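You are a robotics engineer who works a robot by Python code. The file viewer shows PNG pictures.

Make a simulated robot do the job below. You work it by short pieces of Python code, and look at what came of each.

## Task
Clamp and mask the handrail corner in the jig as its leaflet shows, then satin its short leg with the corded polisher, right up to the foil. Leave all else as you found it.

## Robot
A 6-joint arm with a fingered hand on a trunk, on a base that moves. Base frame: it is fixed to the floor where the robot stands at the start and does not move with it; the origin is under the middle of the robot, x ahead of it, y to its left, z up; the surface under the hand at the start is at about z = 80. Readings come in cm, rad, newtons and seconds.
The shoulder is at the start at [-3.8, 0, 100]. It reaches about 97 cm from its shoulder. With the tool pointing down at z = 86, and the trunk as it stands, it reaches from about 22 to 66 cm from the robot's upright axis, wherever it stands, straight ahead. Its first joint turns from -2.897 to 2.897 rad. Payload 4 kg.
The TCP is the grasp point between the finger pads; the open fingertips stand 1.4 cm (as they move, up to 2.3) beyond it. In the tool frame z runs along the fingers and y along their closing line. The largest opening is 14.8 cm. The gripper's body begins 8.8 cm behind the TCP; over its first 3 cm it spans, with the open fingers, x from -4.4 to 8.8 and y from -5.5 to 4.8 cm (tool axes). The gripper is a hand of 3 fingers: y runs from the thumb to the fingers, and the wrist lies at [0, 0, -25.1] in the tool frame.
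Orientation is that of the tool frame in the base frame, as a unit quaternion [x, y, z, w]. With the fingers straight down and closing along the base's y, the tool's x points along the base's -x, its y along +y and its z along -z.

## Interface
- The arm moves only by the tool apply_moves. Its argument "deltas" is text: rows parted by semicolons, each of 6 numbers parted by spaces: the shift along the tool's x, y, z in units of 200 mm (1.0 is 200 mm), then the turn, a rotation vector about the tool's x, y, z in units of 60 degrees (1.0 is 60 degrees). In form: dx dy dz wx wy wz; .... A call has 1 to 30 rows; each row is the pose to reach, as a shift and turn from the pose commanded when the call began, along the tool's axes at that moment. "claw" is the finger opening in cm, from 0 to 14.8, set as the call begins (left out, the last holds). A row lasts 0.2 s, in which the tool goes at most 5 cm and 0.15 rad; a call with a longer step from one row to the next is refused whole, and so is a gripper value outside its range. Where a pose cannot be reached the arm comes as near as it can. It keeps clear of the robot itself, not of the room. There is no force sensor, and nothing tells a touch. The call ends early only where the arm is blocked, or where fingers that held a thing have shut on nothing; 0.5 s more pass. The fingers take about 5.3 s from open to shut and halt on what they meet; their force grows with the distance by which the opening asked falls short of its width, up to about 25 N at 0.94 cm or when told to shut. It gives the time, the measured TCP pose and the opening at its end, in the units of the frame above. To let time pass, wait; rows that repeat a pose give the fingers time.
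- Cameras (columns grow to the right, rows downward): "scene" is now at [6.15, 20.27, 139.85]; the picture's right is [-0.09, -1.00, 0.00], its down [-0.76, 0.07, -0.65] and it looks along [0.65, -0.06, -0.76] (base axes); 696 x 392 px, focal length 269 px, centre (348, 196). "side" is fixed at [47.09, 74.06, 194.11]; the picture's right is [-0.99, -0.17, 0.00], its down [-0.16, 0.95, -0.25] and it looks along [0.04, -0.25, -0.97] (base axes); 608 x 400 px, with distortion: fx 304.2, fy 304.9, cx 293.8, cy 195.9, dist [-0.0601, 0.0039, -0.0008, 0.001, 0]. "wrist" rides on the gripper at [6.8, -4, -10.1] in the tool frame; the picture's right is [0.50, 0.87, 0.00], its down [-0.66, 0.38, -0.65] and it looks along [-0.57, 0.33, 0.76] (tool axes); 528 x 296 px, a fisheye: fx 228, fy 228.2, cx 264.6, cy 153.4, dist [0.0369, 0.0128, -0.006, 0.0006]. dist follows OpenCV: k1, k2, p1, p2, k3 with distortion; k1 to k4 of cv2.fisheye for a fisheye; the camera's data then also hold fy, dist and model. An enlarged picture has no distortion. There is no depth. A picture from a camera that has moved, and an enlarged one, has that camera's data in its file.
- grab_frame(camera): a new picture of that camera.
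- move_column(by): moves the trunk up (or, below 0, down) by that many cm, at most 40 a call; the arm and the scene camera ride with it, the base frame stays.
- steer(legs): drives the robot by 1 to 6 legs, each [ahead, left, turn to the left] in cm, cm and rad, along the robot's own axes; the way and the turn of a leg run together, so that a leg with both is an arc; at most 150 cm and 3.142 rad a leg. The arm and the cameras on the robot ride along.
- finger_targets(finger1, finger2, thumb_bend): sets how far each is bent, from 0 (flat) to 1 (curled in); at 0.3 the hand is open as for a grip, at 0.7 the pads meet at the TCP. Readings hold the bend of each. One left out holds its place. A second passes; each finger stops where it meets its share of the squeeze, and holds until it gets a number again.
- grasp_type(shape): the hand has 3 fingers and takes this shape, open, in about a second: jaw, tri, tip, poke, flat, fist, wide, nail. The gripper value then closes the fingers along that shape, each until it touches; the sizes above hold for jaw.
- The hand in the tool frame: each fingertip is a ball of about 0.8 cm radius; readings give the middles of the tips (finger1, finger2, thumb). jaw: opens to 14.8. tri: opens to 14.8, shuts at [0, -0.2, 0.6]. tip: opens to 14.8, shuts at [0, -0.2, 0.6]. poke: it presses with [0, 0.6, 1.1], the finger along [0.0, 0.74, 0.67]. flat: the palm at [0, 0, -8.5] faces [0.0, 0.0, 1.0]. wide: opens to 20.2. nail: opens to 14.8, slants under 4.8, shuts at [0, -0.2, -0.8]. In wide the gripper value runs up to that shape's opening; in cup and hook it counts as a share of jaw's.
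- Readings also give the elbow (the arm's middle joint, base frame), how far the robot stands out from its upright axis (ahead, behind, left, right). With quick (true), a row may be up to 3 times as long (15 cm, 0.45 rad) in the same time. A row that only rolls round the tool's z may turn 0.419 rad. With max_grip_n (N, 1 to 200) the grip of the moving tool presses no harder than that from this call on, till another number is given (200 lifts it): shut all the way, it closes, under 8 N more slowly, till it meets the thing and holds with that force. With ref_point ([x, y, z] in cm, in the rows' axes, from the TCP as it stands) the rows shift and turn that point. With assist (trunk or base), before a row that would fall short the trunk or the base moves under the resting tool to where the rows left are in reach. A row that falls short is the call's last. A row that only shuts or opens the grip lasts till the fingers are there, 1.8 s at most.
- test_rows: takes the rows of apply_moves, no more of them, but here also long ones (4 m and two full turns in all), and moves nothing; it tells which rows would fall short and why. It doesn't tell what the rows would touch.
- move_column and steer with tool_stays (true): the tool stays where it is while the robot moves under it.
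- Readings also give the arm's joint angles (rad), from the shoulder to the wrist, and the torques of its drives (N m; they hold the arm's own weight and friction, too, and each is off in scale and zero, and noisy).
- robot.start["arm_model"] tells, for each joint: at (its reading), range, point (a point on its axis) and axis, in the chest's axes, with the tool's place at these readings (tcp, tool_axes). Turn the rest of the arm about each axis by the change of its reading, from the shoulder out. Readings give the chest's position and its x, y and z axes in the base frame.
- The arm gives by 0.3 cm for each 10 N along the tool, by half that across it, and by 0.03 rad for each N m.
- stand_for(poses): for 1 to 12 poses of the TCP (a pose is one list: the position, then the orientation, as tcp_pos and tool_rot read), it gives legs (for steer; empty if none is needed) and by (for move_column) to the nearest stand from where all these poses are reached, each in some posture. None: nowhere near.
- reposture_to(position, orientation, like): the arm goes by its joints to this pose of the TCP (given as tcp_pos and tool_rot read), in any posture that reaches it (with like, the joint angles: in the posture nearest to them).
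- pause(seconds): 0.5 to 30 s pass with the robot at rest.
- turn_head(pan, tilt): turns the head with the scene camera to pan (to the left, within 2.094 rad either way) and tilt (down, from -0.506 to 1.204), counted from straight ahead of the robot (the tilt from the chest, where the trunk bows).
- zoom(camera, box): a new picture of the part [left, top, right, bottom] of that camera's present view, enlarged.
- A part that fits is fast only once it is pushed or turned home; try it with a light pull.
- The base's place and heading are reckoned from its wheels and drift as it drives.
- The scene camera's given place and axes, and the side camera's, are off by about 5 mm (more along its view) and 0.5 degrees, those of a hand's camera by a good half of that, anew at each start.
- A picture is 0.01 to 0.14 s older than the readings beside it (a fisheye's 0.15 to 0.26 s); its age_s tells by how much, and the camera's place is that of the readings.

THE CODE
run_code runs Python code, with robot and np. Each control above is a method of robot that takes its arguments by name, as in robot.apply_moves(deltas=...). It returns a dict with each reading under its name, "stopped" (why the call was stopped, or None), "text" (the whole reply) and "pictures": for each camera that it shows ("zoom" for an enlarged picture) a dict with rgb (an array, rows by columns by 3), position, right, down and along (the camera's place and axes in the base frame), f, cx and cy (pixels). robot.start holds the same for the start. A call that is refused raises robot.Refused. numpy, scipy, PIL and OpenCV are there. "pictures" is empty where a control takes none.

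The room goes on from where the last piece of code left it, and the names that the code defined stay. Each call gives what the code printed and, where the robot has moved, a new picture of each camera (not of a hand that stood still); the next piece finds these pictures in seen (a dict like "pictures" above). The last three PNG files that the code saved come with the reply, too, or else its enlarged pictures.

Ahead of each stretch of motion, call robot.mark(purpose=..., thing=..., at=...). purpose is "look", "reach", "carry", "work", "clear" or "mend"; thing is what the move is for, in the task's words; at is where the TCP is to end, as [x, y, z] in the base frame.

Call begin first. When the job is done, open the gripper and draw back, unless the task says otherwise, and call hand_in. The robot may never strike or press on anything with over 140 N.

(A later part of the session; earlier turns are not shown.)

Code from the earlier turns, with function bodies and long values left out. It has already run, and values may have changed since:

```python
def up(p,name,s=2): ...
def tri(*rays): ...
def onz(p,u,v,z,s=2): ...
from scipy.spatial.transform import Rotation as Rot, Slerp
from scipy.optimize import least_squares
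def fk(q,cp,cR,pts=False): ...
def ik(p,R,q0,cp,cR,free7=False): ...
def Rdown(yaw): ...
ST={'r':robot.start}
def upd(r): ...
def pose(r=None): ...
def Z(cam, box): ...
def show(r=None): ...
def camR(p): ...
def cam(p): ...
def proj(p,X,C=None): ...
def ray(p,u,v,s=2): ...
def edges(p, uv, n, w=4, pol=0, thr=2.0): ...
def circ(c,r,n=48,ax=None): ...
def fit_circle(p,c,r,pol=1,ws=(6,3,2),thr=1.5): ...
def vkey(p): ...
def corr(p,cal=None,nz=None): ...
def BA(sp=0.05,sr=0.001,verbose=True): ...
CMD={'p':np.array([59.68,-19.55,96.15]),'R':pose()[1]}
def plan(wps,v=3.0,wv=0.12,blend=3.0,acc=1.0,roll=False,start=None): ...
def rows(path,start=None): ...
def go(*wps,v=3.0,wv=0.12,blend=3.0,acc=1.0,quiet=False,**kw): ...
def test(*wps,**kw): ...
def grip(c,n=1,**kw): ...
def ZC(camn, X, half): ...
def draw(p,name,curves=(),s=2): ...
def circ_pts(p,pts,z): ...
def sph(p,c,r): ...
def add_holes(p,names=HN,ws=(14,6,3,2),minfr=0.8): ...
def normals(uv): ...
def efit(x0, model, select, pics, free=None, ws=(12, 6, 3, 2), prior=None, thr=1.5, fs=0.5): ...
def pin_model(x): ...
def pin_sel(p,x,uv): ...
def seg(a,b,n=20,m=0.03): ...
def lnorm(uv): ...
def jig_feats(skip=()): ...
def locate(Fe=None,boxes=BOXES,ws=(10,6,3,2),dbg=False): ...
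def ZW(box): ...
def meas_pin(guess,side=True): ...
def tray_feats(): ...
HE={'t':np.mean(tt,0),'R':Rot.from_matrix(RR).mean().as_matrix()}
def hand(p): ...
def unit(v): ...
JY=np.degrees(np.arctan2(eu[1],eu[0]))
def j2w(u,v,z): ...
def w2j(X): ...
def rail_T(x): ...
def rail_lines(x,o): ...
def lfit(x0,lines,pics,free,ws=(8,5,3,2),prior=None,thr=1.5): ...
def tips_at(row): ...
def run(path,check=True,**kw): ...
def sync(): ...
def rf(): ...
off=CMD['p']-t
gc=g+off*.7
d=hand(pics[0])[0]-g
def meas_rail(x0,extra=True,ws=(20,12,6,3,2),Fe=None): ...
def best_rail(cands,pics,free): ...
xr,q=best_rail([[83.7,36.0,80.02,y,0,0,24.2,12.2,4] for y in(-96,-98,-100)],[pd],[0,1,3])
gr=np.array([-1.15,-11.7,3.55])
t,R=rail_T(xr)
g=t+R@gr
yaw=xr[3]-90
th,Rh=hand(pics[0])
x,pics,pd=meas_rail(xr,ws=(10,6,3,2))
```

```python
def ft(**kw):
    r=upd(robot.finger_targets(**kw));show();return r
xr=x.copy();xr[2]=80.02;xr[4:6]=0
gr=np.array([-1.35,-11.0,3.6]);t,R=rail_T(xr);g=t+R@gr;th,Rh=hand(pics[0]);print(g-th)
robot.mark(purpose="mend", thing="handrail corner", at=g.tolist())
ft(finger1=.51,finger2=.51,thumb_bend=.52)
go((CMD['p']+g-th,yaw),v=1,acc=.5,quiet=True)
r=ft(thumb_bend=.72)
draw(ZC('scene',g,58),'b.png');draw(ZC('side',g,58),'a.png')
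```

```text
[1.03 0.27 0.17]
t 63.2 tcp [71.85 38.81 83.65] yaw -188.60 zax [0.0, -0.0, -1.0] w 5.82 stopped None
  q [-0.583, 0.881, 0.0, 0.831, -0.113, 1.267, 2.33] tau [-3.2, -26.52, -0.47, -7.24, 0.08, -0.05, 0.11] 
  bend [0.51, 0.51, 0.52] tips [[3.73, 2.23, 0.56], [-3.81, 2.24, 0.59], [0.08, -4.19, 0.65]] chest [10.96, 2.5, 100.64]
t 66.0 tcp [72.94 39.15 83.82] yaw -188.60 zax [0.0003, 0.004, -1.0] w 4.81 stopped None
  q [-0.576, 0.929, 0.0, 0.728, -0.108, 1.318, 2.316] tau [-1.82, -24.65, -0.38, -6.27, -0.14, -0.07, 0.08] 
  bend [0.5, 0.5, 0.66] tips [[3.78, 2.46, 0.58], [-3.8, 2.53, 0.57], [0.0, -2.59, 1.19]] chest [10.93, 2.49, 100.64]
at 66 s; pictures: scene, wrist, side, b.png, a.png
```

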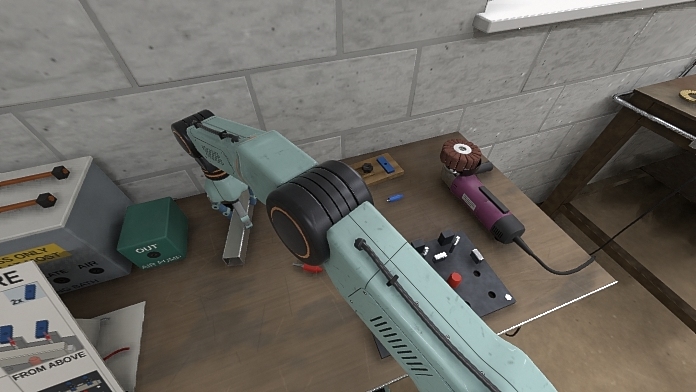

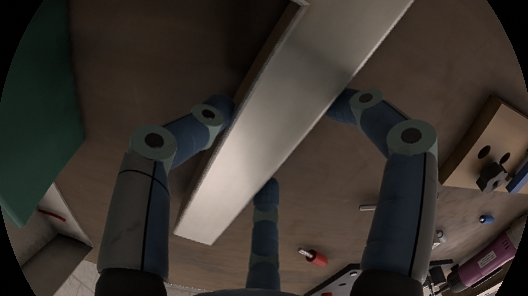

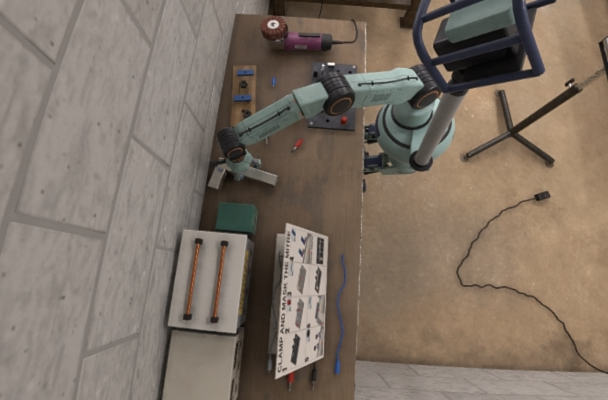

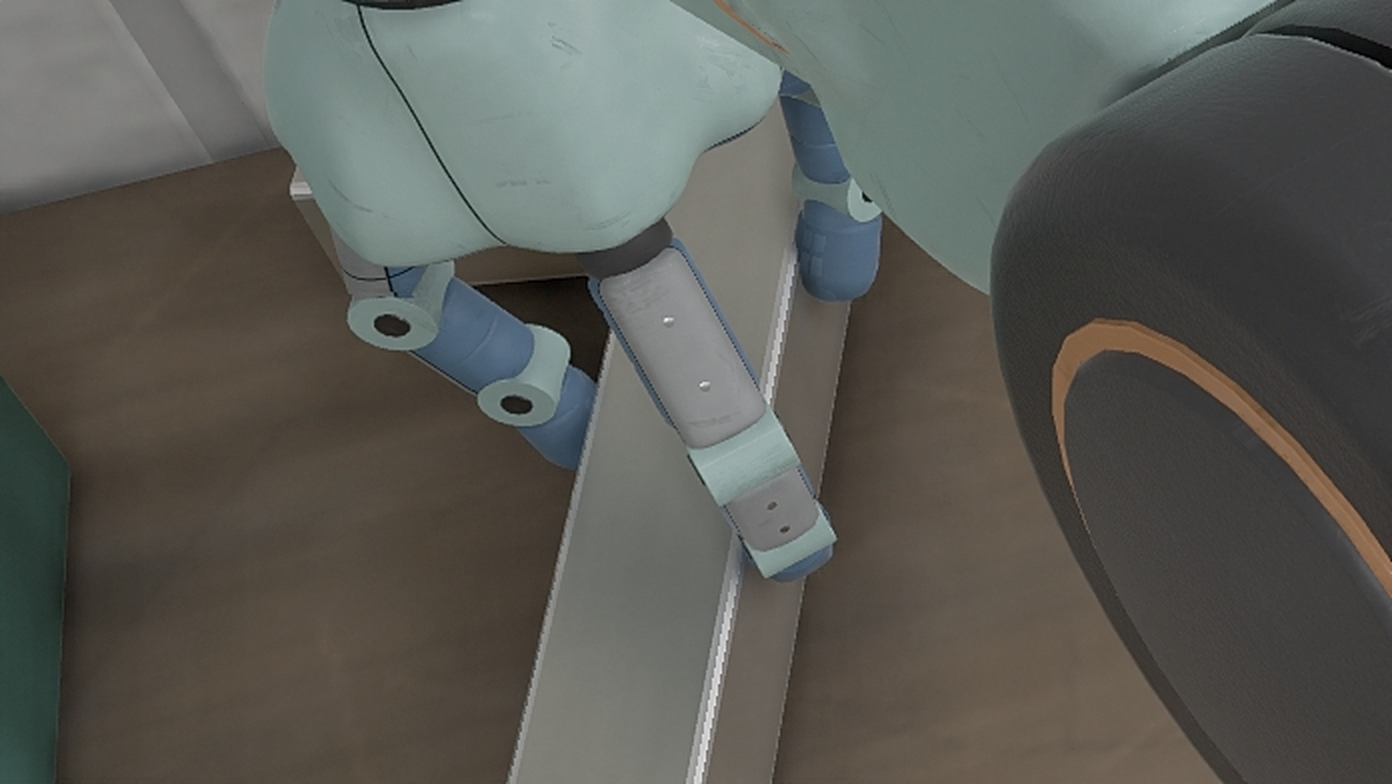

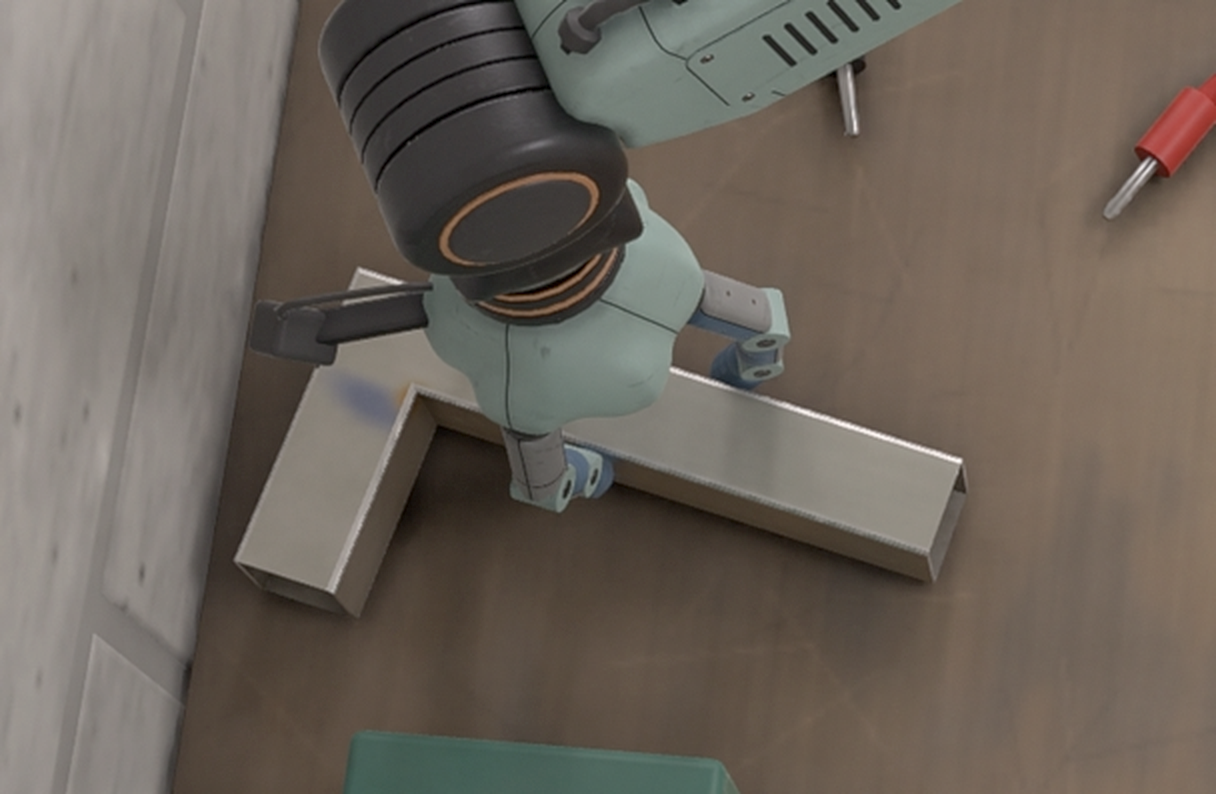

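```python
x,pics,pd=meas_rail(xr+np.r_[-.1,-.6,0,0,0,0,0,0,0])
robot.mark(purpose="carry", thing="handrail corner", at=j2w(3.35,5.5,3.6).tolist())
d=np.array([-1.0,-.5,2.5])
go((CMD['p']+[0,0,1.2],None),(CMD['p']+d,None),v=.8,acc=.4,blend=.5)
x,pics,pd=meas_rail(x+np.r_[d-[0,0,.4],np.zeros(6)])
draw(pd,'a.png',rail_lines(x,cam(pd)[0]));draw(pics[1],'b.png',rail_lines(x,cam(pics[1])[0]))
```

```text
locate [-0.1275, 0.0135, -0.0893, -0.0001, 0.0039, 0.0011] 121 0.96 [0.07, 0.077, 0.074]
rail [83.469, 35.86, 80.008, -98.297, -0.002, -0.0] (450, 0.9)
t 67.5 tcp [72.13 38.7  86.21] yaw -188.60 zax [-0.0023, -0.0038, -1.0] w 4.78 stopped None
  q [-0.583, 0.864, 0.0, 0.787, -0.113, 1.33, 2.323] tau [-3.6, -30.27, -0.4, -9.6, 0.12, -0.08, 0.06] 
  bend [0.51, 0.51, 0.66] tips [[3.85, 1.97, 0.72], [-3.77, 2.05, 0.74], [0.02, -3.03, 1.27]] chest [10.99, 2.52, 100.65]
  meas-cmd [ 0.14  0.01 -0.02] [-0.0038, 0.0023, -0.0013]
locate [-0.085, 0.0522, -0.1711, 0.0011, 0.0017, 0.0006] 132 0.96 [0.074, 0.07, 0.075]
rail [82.517, 35.158, 82.568, -98.635, -0.002, -0.151] (353, 0.66)
at 68 s; pictures: scene, wrist, side, a.png, b.png
```

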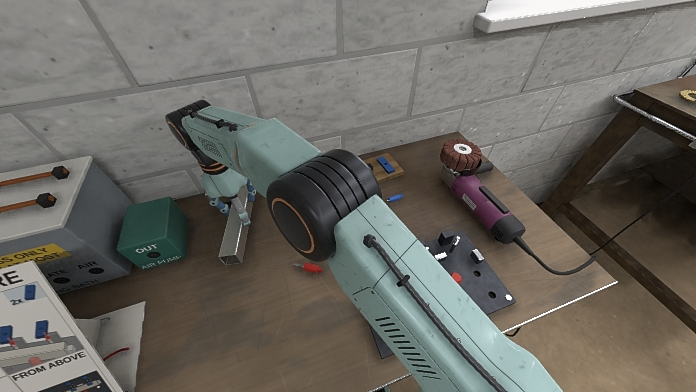

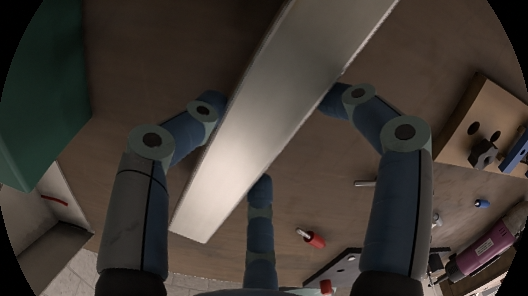

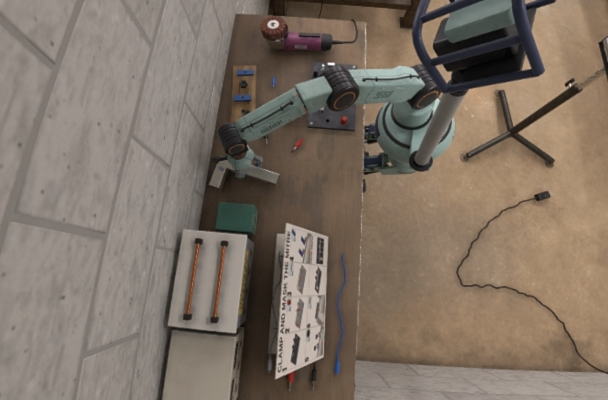

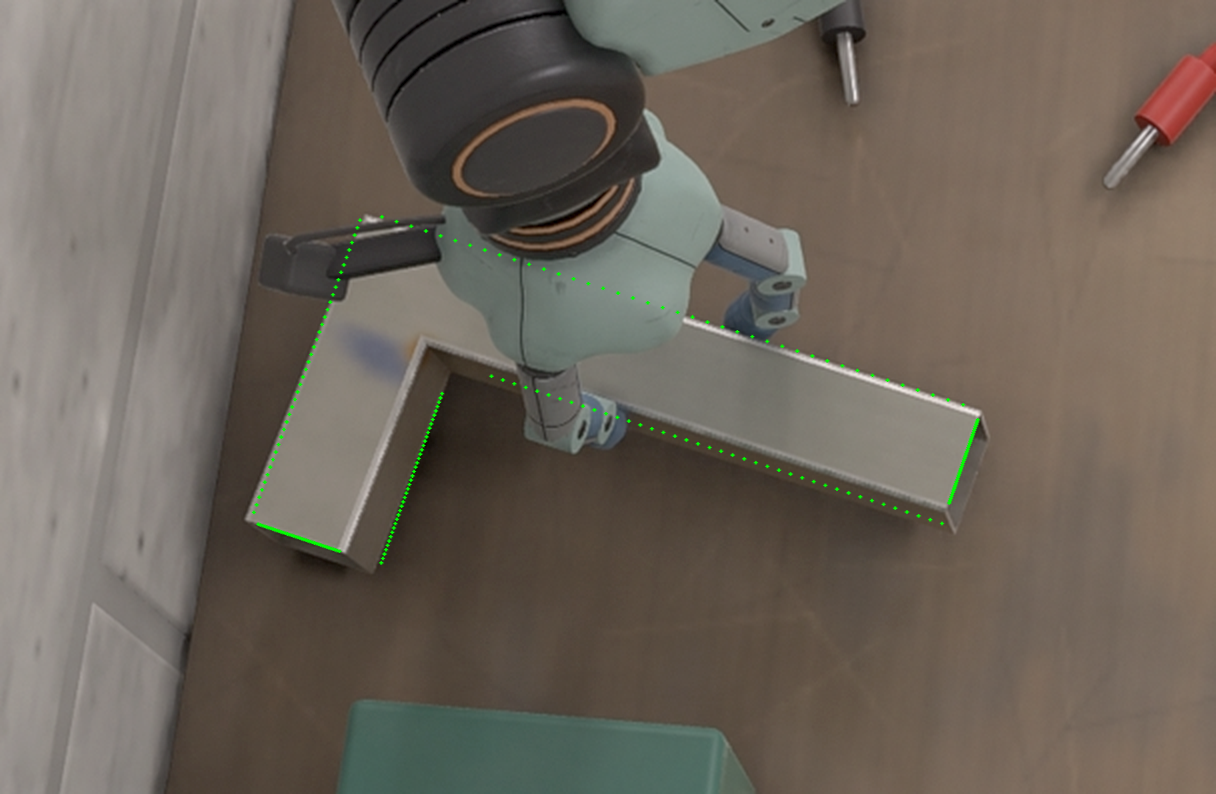

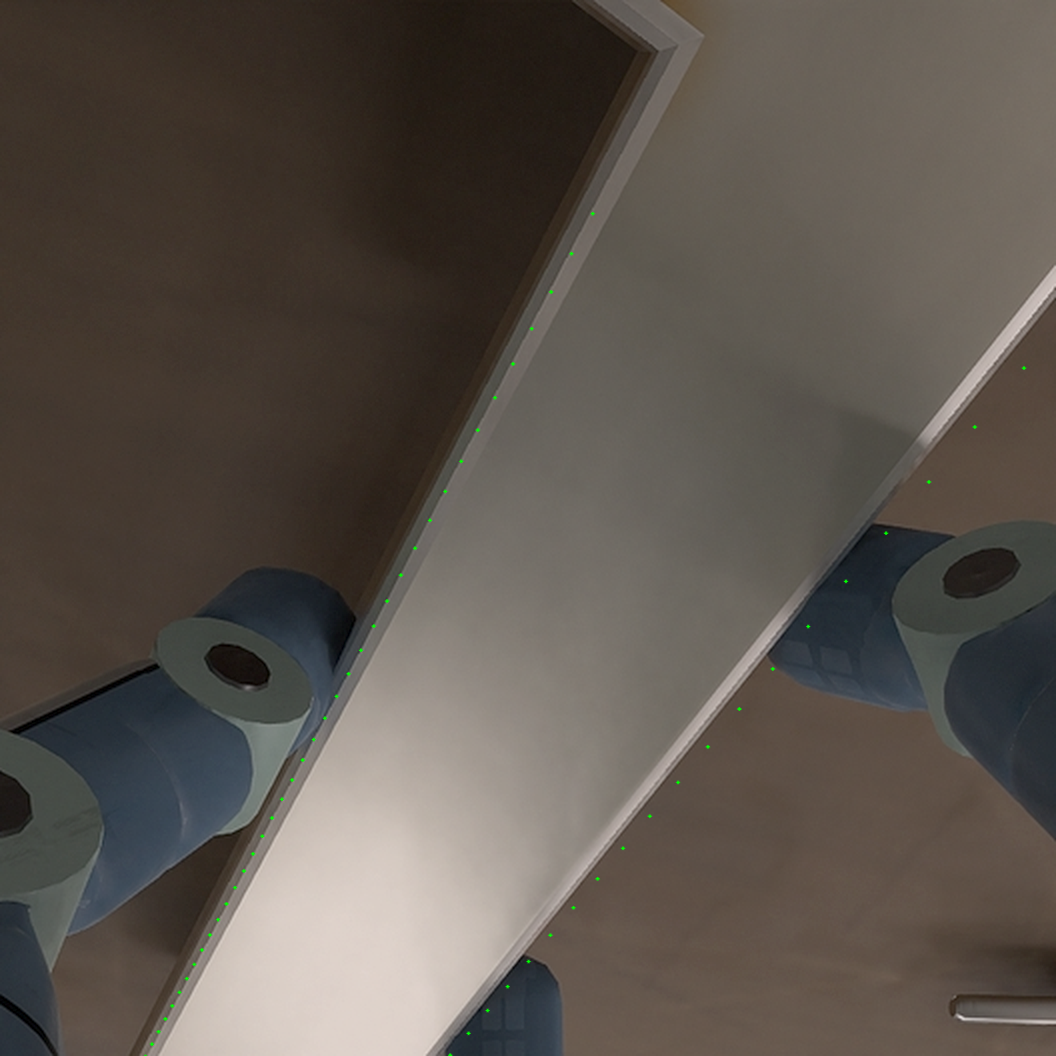

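```python
def rail_from_pts(obs,x0):
    def f(y):
        t,R=rail_T(y);return np.concatenate([proj(p,t+R@np.array(P))[0]-np.array(uv)/2 for p,P,uv in obs])
    s=least_squares(f,x0[:6]);print(np.round(s.fun,1));return np.r_[s.x,x0[6:]]
x1=rail_from_pts([(pd,[-12.2,-.1,3.9],(247,518)),(pd,[-12.2,-3.9,3.9],(343,553)),(pd,[-12.2,-3.9,.1],(375,572)),(pd,[-.1,-24.2,3.9],(981,412)),(pd,[-3.9,-24.2,3.9],(946,511)),(pd,[-3.9,-24.2,.1],(955,533)),(pd,[-3.7,-3.7,4],(421,338)),(pics[1],[-3.7,-3.7,4],(704,36))],x)
x,q=lfit(x1,rail_lines,pics+[pd],range(6),ws=(10,6,3,2));print(np.round(x1,3).tolist(),np.round(x,3).tolist(),q)
t,R=rail_T(x);print('short end bottom',t+R@[-12.2,-2,0])
th,Rh=hand(pics[0]);print('tips in rail frame',(th+np.array(ST['r']['fingertips'])@Rh.T-t)@R)
draw(pics[1],'b.png',rail_lines(x,cam(pics[1])[0]),s=1);draw(ZC('scene',g,70),'a.png')
```

```text
[-0.2  2.1 -0.2  0.6 -0.6  1.1 -0.3  0.6 -0.3  0.2  1.2 -0.  -0.4 -1.5  0.6  0.3]
[82.343, 35.511, 82.542, -98.862, -0.03, -0.095, 24.2, 12.2, 4.0] [82.601, 35.383, 82.045, -98.337, -0.004, -0.083, 24.2, 12.2, 4.0] (412, 0.75)
short end bottom [82.38 47.7  81.04]
tips in rail frame [[  0.44  -7.21   3.2 ]
 [  0.49 -14.83   3.18]
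 [ -4.6  -11.03   3.04]]
at 68 s; pictures: b.png, a.png
```

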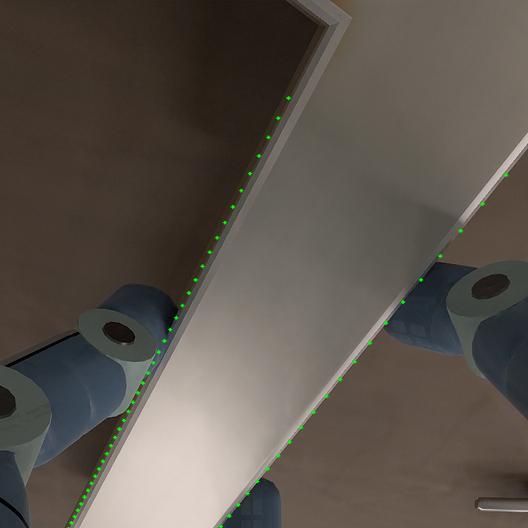

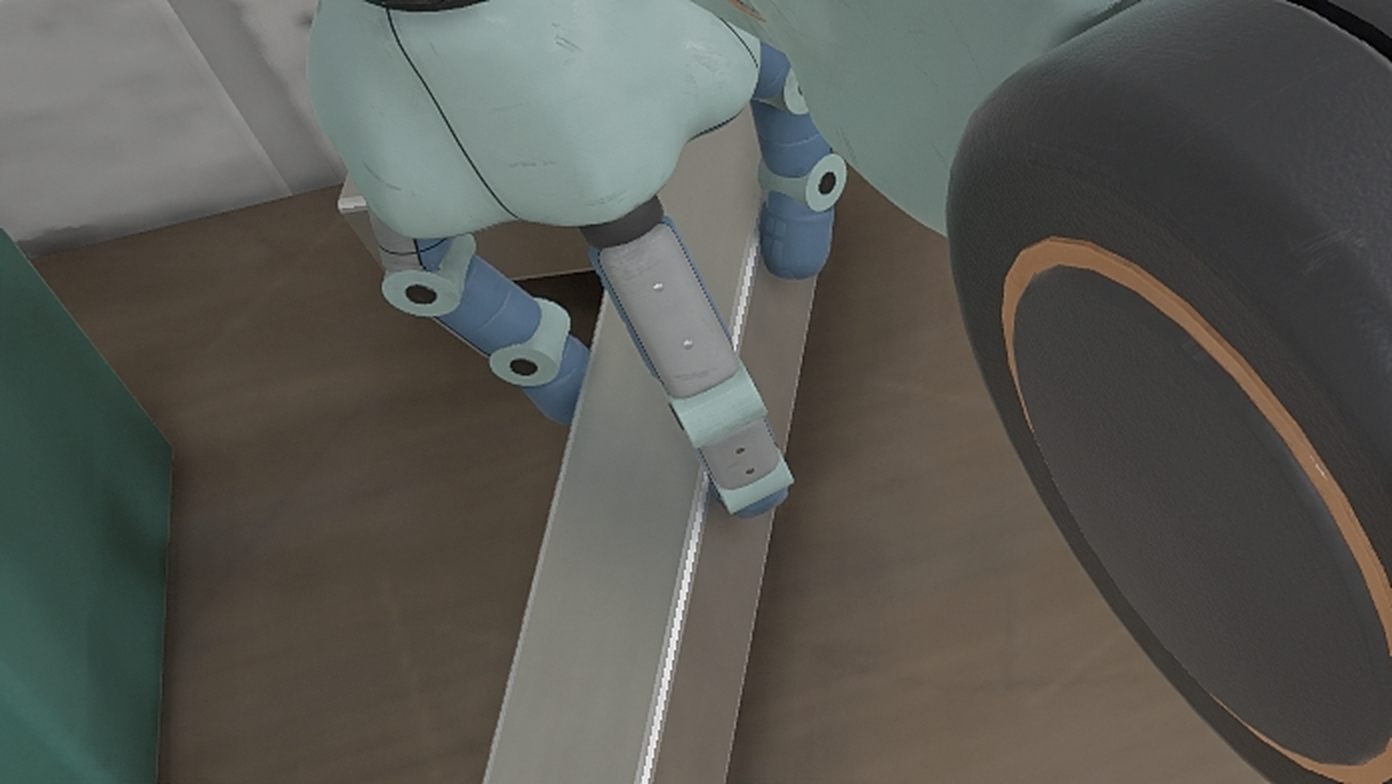

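```python
robot.mark(purpose="mend", thing="handrail corner", at=CMD['p'].tolist())
r=ft(thumb_bend=.85);print(r['text'])
def rail_state(x,ws=(14,8,5,3,2)):
    x,pics,pd=meas_rail(x,ws=ws);t,R=rail_T(x);th,Rh=hand(pics[0]);print('tips in rail frame',((th+np.array(ST['r']['fingertips'])@Rh.T-t)@R).round(2).tolist());return x,pics,pd
x,pics,pd=rail_state(x)
draw(pics[1],'b.png',rail_lines(x,cam(pics[1])[0]),s=1);draw(pd,'a.png',rail_lines(x,cam(pd)[0]))
```

```text
t 68.4 tcp [72.14 38.72 86.18] yaw -188.60 zax [-0.0041, -0.0017, -1.0] w 4.73 stopped None
  q [-0.583, 0.864, 0.0, 0.789, -0.112, 1.328, 2.323] tau [-3.57, -31.08, -0.58, -9.27, 0.03, -0.12, 0.1] 
  bend [0.49, 0.49, 0.67] tips [[3.7, 2.87, 0.51], [-3.76, 2.89, 0.47], [0.04, -2.15, 0.96]] chest [10.99, 2.52, 100.65]
time_s: 68.4
tcp_pos: [72.14, 38.72, 86.18]
tool_rot: [0.997, -0.075, -0.002, 0.001]
gripper_width: 4.73
shape: fingers
bend: [0.49, 0.49, 0.67]
fingertips: [[3.7, 2.87, 0.51], [-3.76, 2.89, 0.47], [0.04, -2.15, 0.96]]
joint angles: [-0.583, 0.864, 0.0, 0.789, -0.112, 1.328, 2.323]
joint torques: [-3.57, -31.08, -0.58, -9.27, 0.03, -0.12, 0.1]
elbow: [43.45, 19.53, 116.15]
trunk travel left (down, up): [-15.0, 16.7]
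robot x, y, heading: [17.92, 2.0, -0.002]
stands out: [64.4, 31.5, 42.1, 26.0]
chest position: [10.99, 2.52, 100.65]
chest axes: [[0.9805, 0.0007, -0.1964], [-0.0008, 1.0, -0.0003], [0.1964, 0.0004, 0.9805]]
head pan, tilt: [-0.248, 0.86]
locate [-0.1138, 0.0177, -0.0894, 0.0003, 0.0021, 0.0004] 136 0.96 [0.073, 0.07, 0.074]
rail [82.28, 34.203, 82.251, -98.723, -0.026, -0.15] (405, 0.81)
tips in rail frame [[0.42, -7.32, 3.09], [0.46, -14.78, 2.96], [-4.6, -10.99, 3.29]]
at 68 s; pictures: scene, wrist, side, b.png, a.png
```

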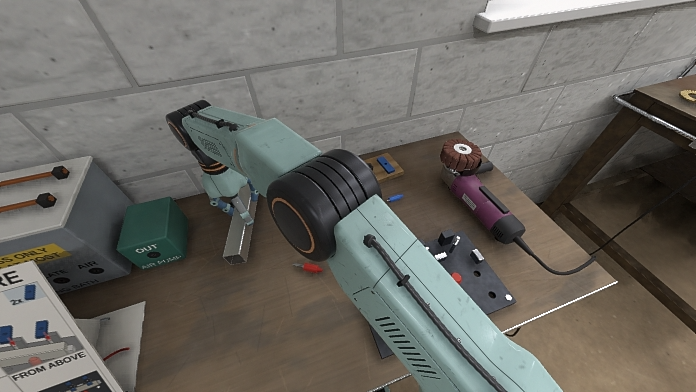

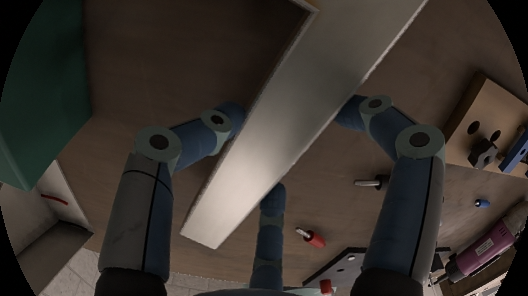

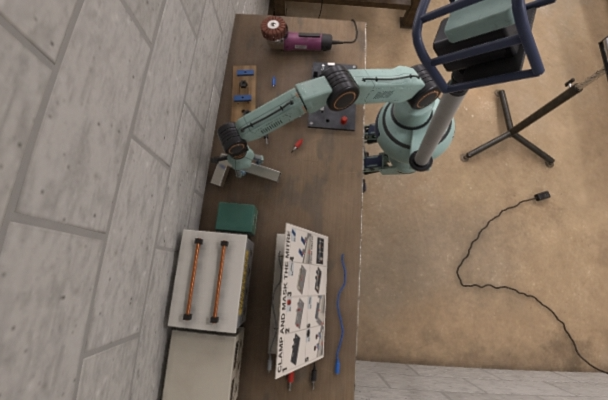

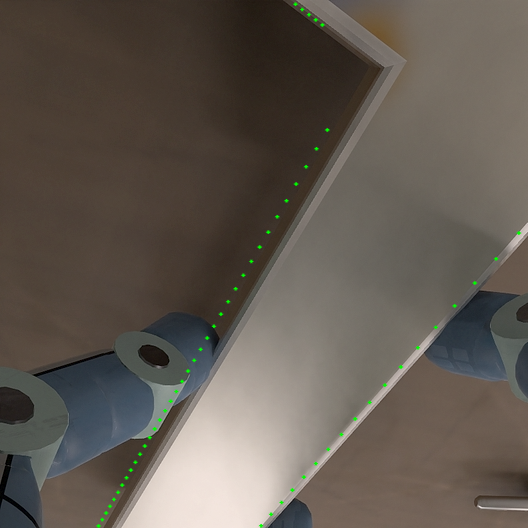

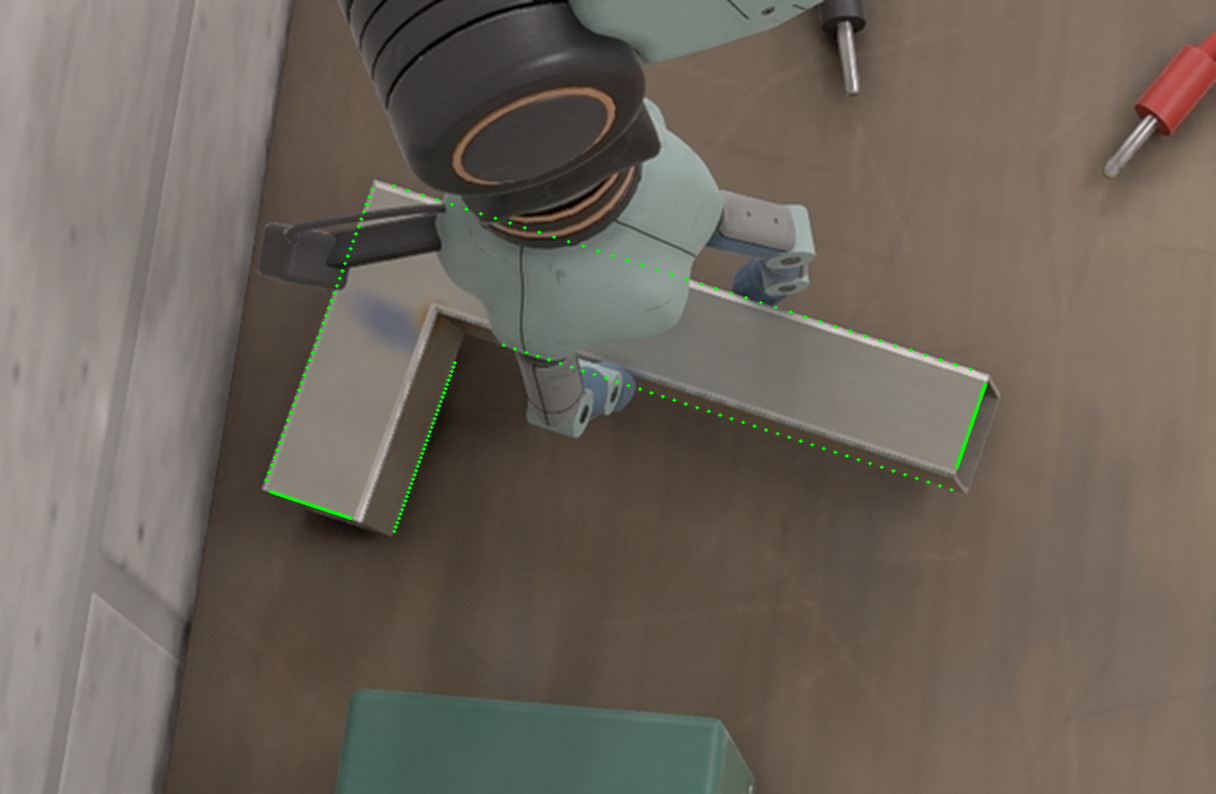

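```python
t,R=rail_T(np.r_[x[:4],0,0]);axl=R[:,1]
Rt=Rot.from_rotvec(-.08*axl).as_matrix()@Rdown(yaw)
print((Rt@np.array([0,-2.5,0]))[2])
c=CMD['p'].copy();c[2]=83.5
robot.mark(purpose="mend", thing="handrail corner", at=c.tolist())
go((c+[0,0,.45],None),v=.8,acc=.4,quiet=True)
ft(thumb_bend=.55)
go((c,Rt),v=.8,acc=.4,wv=.05,quiet=True)
ft(thumb_bend=.9)
x0=x.copy();x0[2]=80.02;x0[4:6]=0;x0[1]+=.6
x,pics,pd=rail_state(x0)
draw(pd,'a.png',rail_lines(x,cam(pd)[0]))
```

```text
-0.19978560812588167
t 71.1 tcp [72.01 38.7  84.  ] yaw -188.60 zax [0.002, -0.0002, -1.0] w 6.33 stopped None
  q [-0.579, 0.88, 0.0, 0.826, -0.113, 1.274, 2.327] tau [-2.58, -26.4, -0.41, -7.24, -0.07, 0.03, 0.1] 
  bend [0.5, 0.51, 0.54] tips [[3.78, 2.59, 0.62], [-3.71, 2.33, 0.61], [0.06, -4.3, 0.84]] chest [10.97, 2.5, 100.64]
t 74.3 tcp [71.98 38.73 83.39] yaw -188.61 zax [-0.0138, -0.0772, -0.9969] w 4.71 stopped None
  q [-0.6, 0.949, 0.0, 0.705, -0.171, 1.382, 2.353] tau [-4.27, -30.08, -0.53, -9.05, 0.03, 0.03, 0.03] 
  bend [0.5, 0.5, 0.6] tips [[3.72, 2.54, 0.6], [-3.65, 2.53, 0.52], [-0.03, -2.47, 0.51]] chest [10.99, 2.53, 100.64]
locate [-0.1327, -0.119, -0.0414, -0.0008, 0.0019, 0.0005] 131 0.96 [0.071, 0.074, 0.07]
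rail [82.419, 35.027, 79.964, -98.83, -0.008, -0.011] (439, 0.67)
tips in rail frame [[0.55, -7.32, 2.88], [0.58, -14.69, 2.92], [-4.43, -11.1, 2.61]]
at 74 s; pictures: scene, wrist, side, a.png
```

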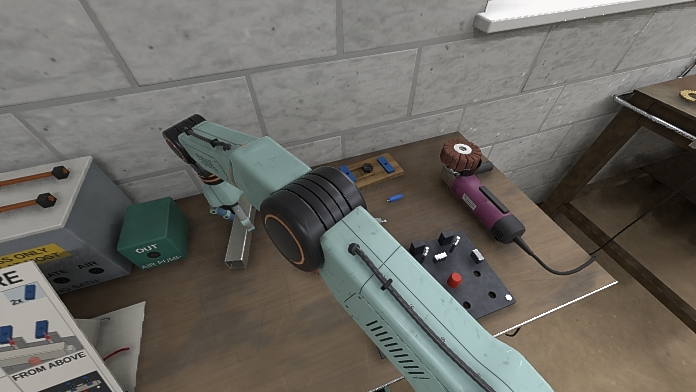

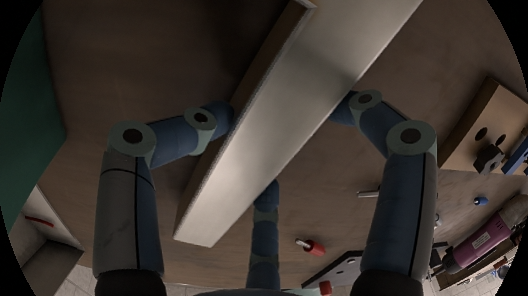

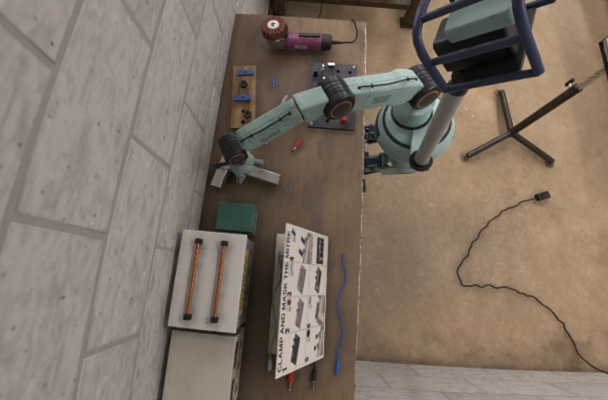

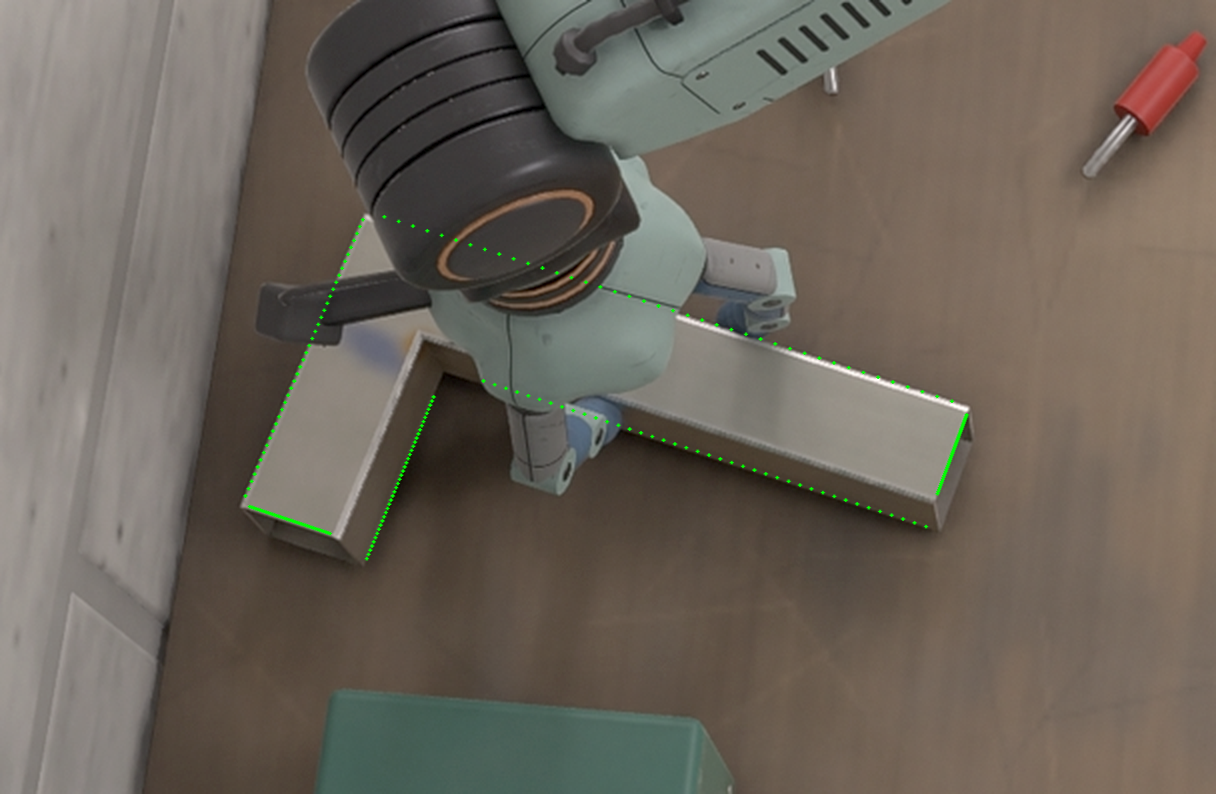

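```python
robot.mark(purpose="carry", thing="handrail corner", at=j2w(3.35,5.5,3.6).tolist())
d=np.array([-1.0,-.5,2.5])
go((CMD['p']+[0,0,1.2],None),(CMD['p']+d,None),v=.8,acc=.4,blend=.5)
x,pics,pd=rail_state(x+np.r_[d-[0,0,.2],np.zeros(6)])
draw(pd,'a.png',rail_lines(x,cam(pd)[0]))
```

```text
t 76.0 tcp [70.98 38.24 85.98] yaw -188.48 zax [-0.0179, -0.0789, -0.9967] w 4.71 stopped None
  q [-0.607, 0.878, 0.0, 0.775, -0.171, 1.388, 2.358] tau [-3.58, -30.24, -0.27, -9.5, -0.04, 0.04, 0.07] 
  bend [0.5, 0.5, 0.6] tips [[3.62, 2.41, 0.6], [-3.65, 2.53, 0.52], [0.03, -2.64, 0.45]] chest [10.99, 2.52, 100.64]
  meas-cmd [-0.01  0.05 -0.02] [0.0001, 0.0058, 0.0003]
locate [-0.0743, -0.0216, -0.0493, -0.001, 0.002, -0.0002] 192 0.96 [0.07, 0.063, 0.056]
rail [81.471, 34.74, 82.282, -98.218, -0.025, -0.023] (407, 0.78)
tips in rail frame [[0.51, -7.5, 2.99], [0.6, -14.77, 2.94], [-4.55, -11.07, 2.78]]
at 76 s; pictures: scene, wrist, side, a.png
```

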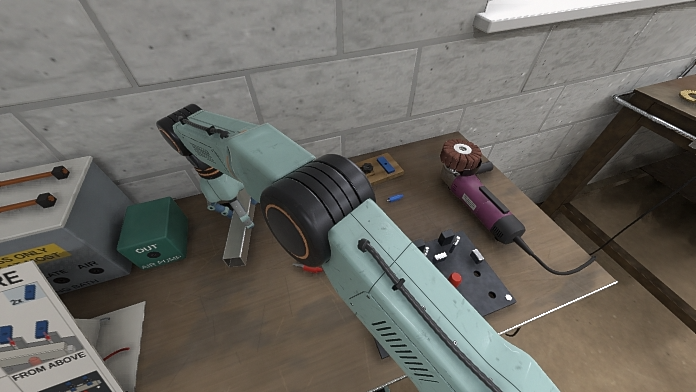

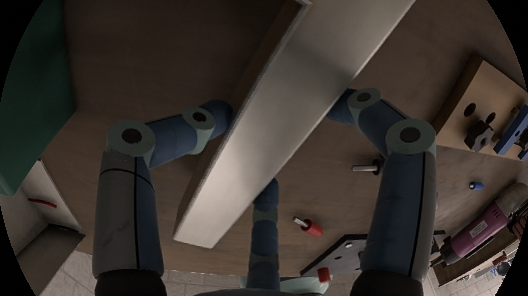

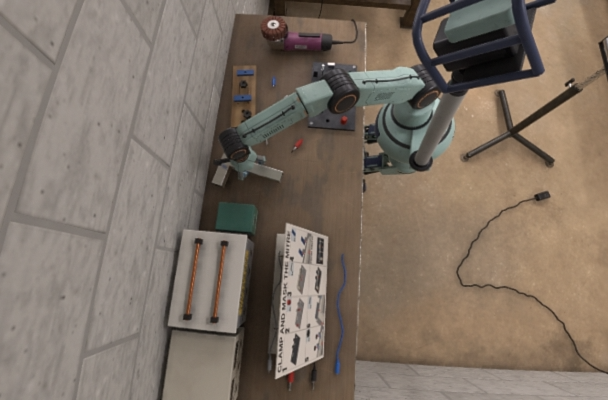

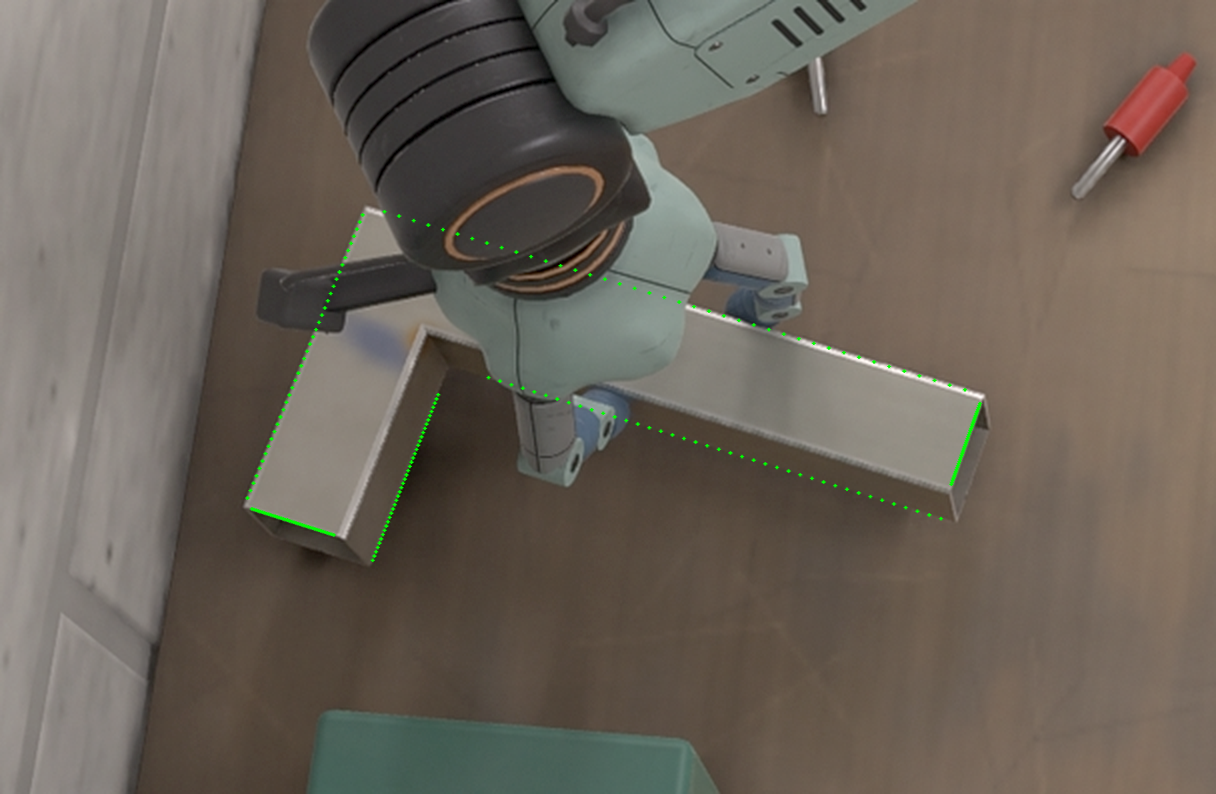

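```python
def carry_pose(obj_now,obj_goal):
    (t,R),(t2,R2)=obj_now,obj_goal;Q=R2@R.T
    return t2+Q@(CMD['p']-t),Q@CMD['R']
def rgoal(du=0,dv=0,z=0,dy=0): return j2w(5.3+du,16.52+dv,z),Rot.from_euler('z',JY+dy,degrees=True).as_matrix()
now=rail_T(x)
w1=(CMD['p']+[-5,-3,4.5],CMD['R']);w2=carry_pose(now,rgoal(2,17,7,-8));w3=carry_pose(now,rgoal(-.6,0,7));w4=carry_pose(now,rgoal(-.1,.05,3.8))
go(w1,w2,w3,w4,v=2.5,wv=.13,acc=.6,blend=5)
x0=np.r_[rgoal(-.1,.05,3.8)[0],JY,0,0,24.2,12.2,4]
x,pics,pd=rail_state(x0,ws=(20,12,6,3,2));print(w2j(x[:3]),x[3]-JY)
draw(pd,'a.png',rail_lines(x,cam(pd)[0]));draw(pics[1],'b.png',rail_lines(x,cam(pics[1])[0]));draw(pics[3],'c.png',rail_lines(x,cam(pics[3])[0]))
```

```text
t 82.1 tcp [45.26 -0.59 88.54] yaw -85.34 zax [0.0568, 0.0292, -0.998] w 4.71 stopped None
  q [0.15, -0.171, 0.0, 2.409, 0.108, 0.66, -0.311] tau [1.36, -10.51, -0.39, -7.04, 0.2, -0.01, 0.12] 
  bend [0.51, 0.51, 0.6] tips [[3.62, 2.41, 0.6], [-3.65, 2.53, 0.52], [0.03, -2.64, 0.45]] chest [10.98, 2.49, 100.64]
  meas-cmd [0.07 0.15 0.  ] [-0.0, -0.0022, -0.0031]
locate [0.1908, -0.0182, 0.154, 0.0013, 0.0021, -0.001] 403 0.99 [0.019, 0.018, 0.017]
rail [46.014, 10.526, 85.488, 5.364, 0.013, 0.006] (427, 0.77)
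tips in rail frame [[0.61, -7.45, 2.9], [0.64, -14.72, 2.9], [-4.48, -10.98, 2.7]]
[ 5.22 16.75  4.24] 0.11681000483125459
at 82 s; pictures: scene, wrist, side, a.png, b.png, c.png
```

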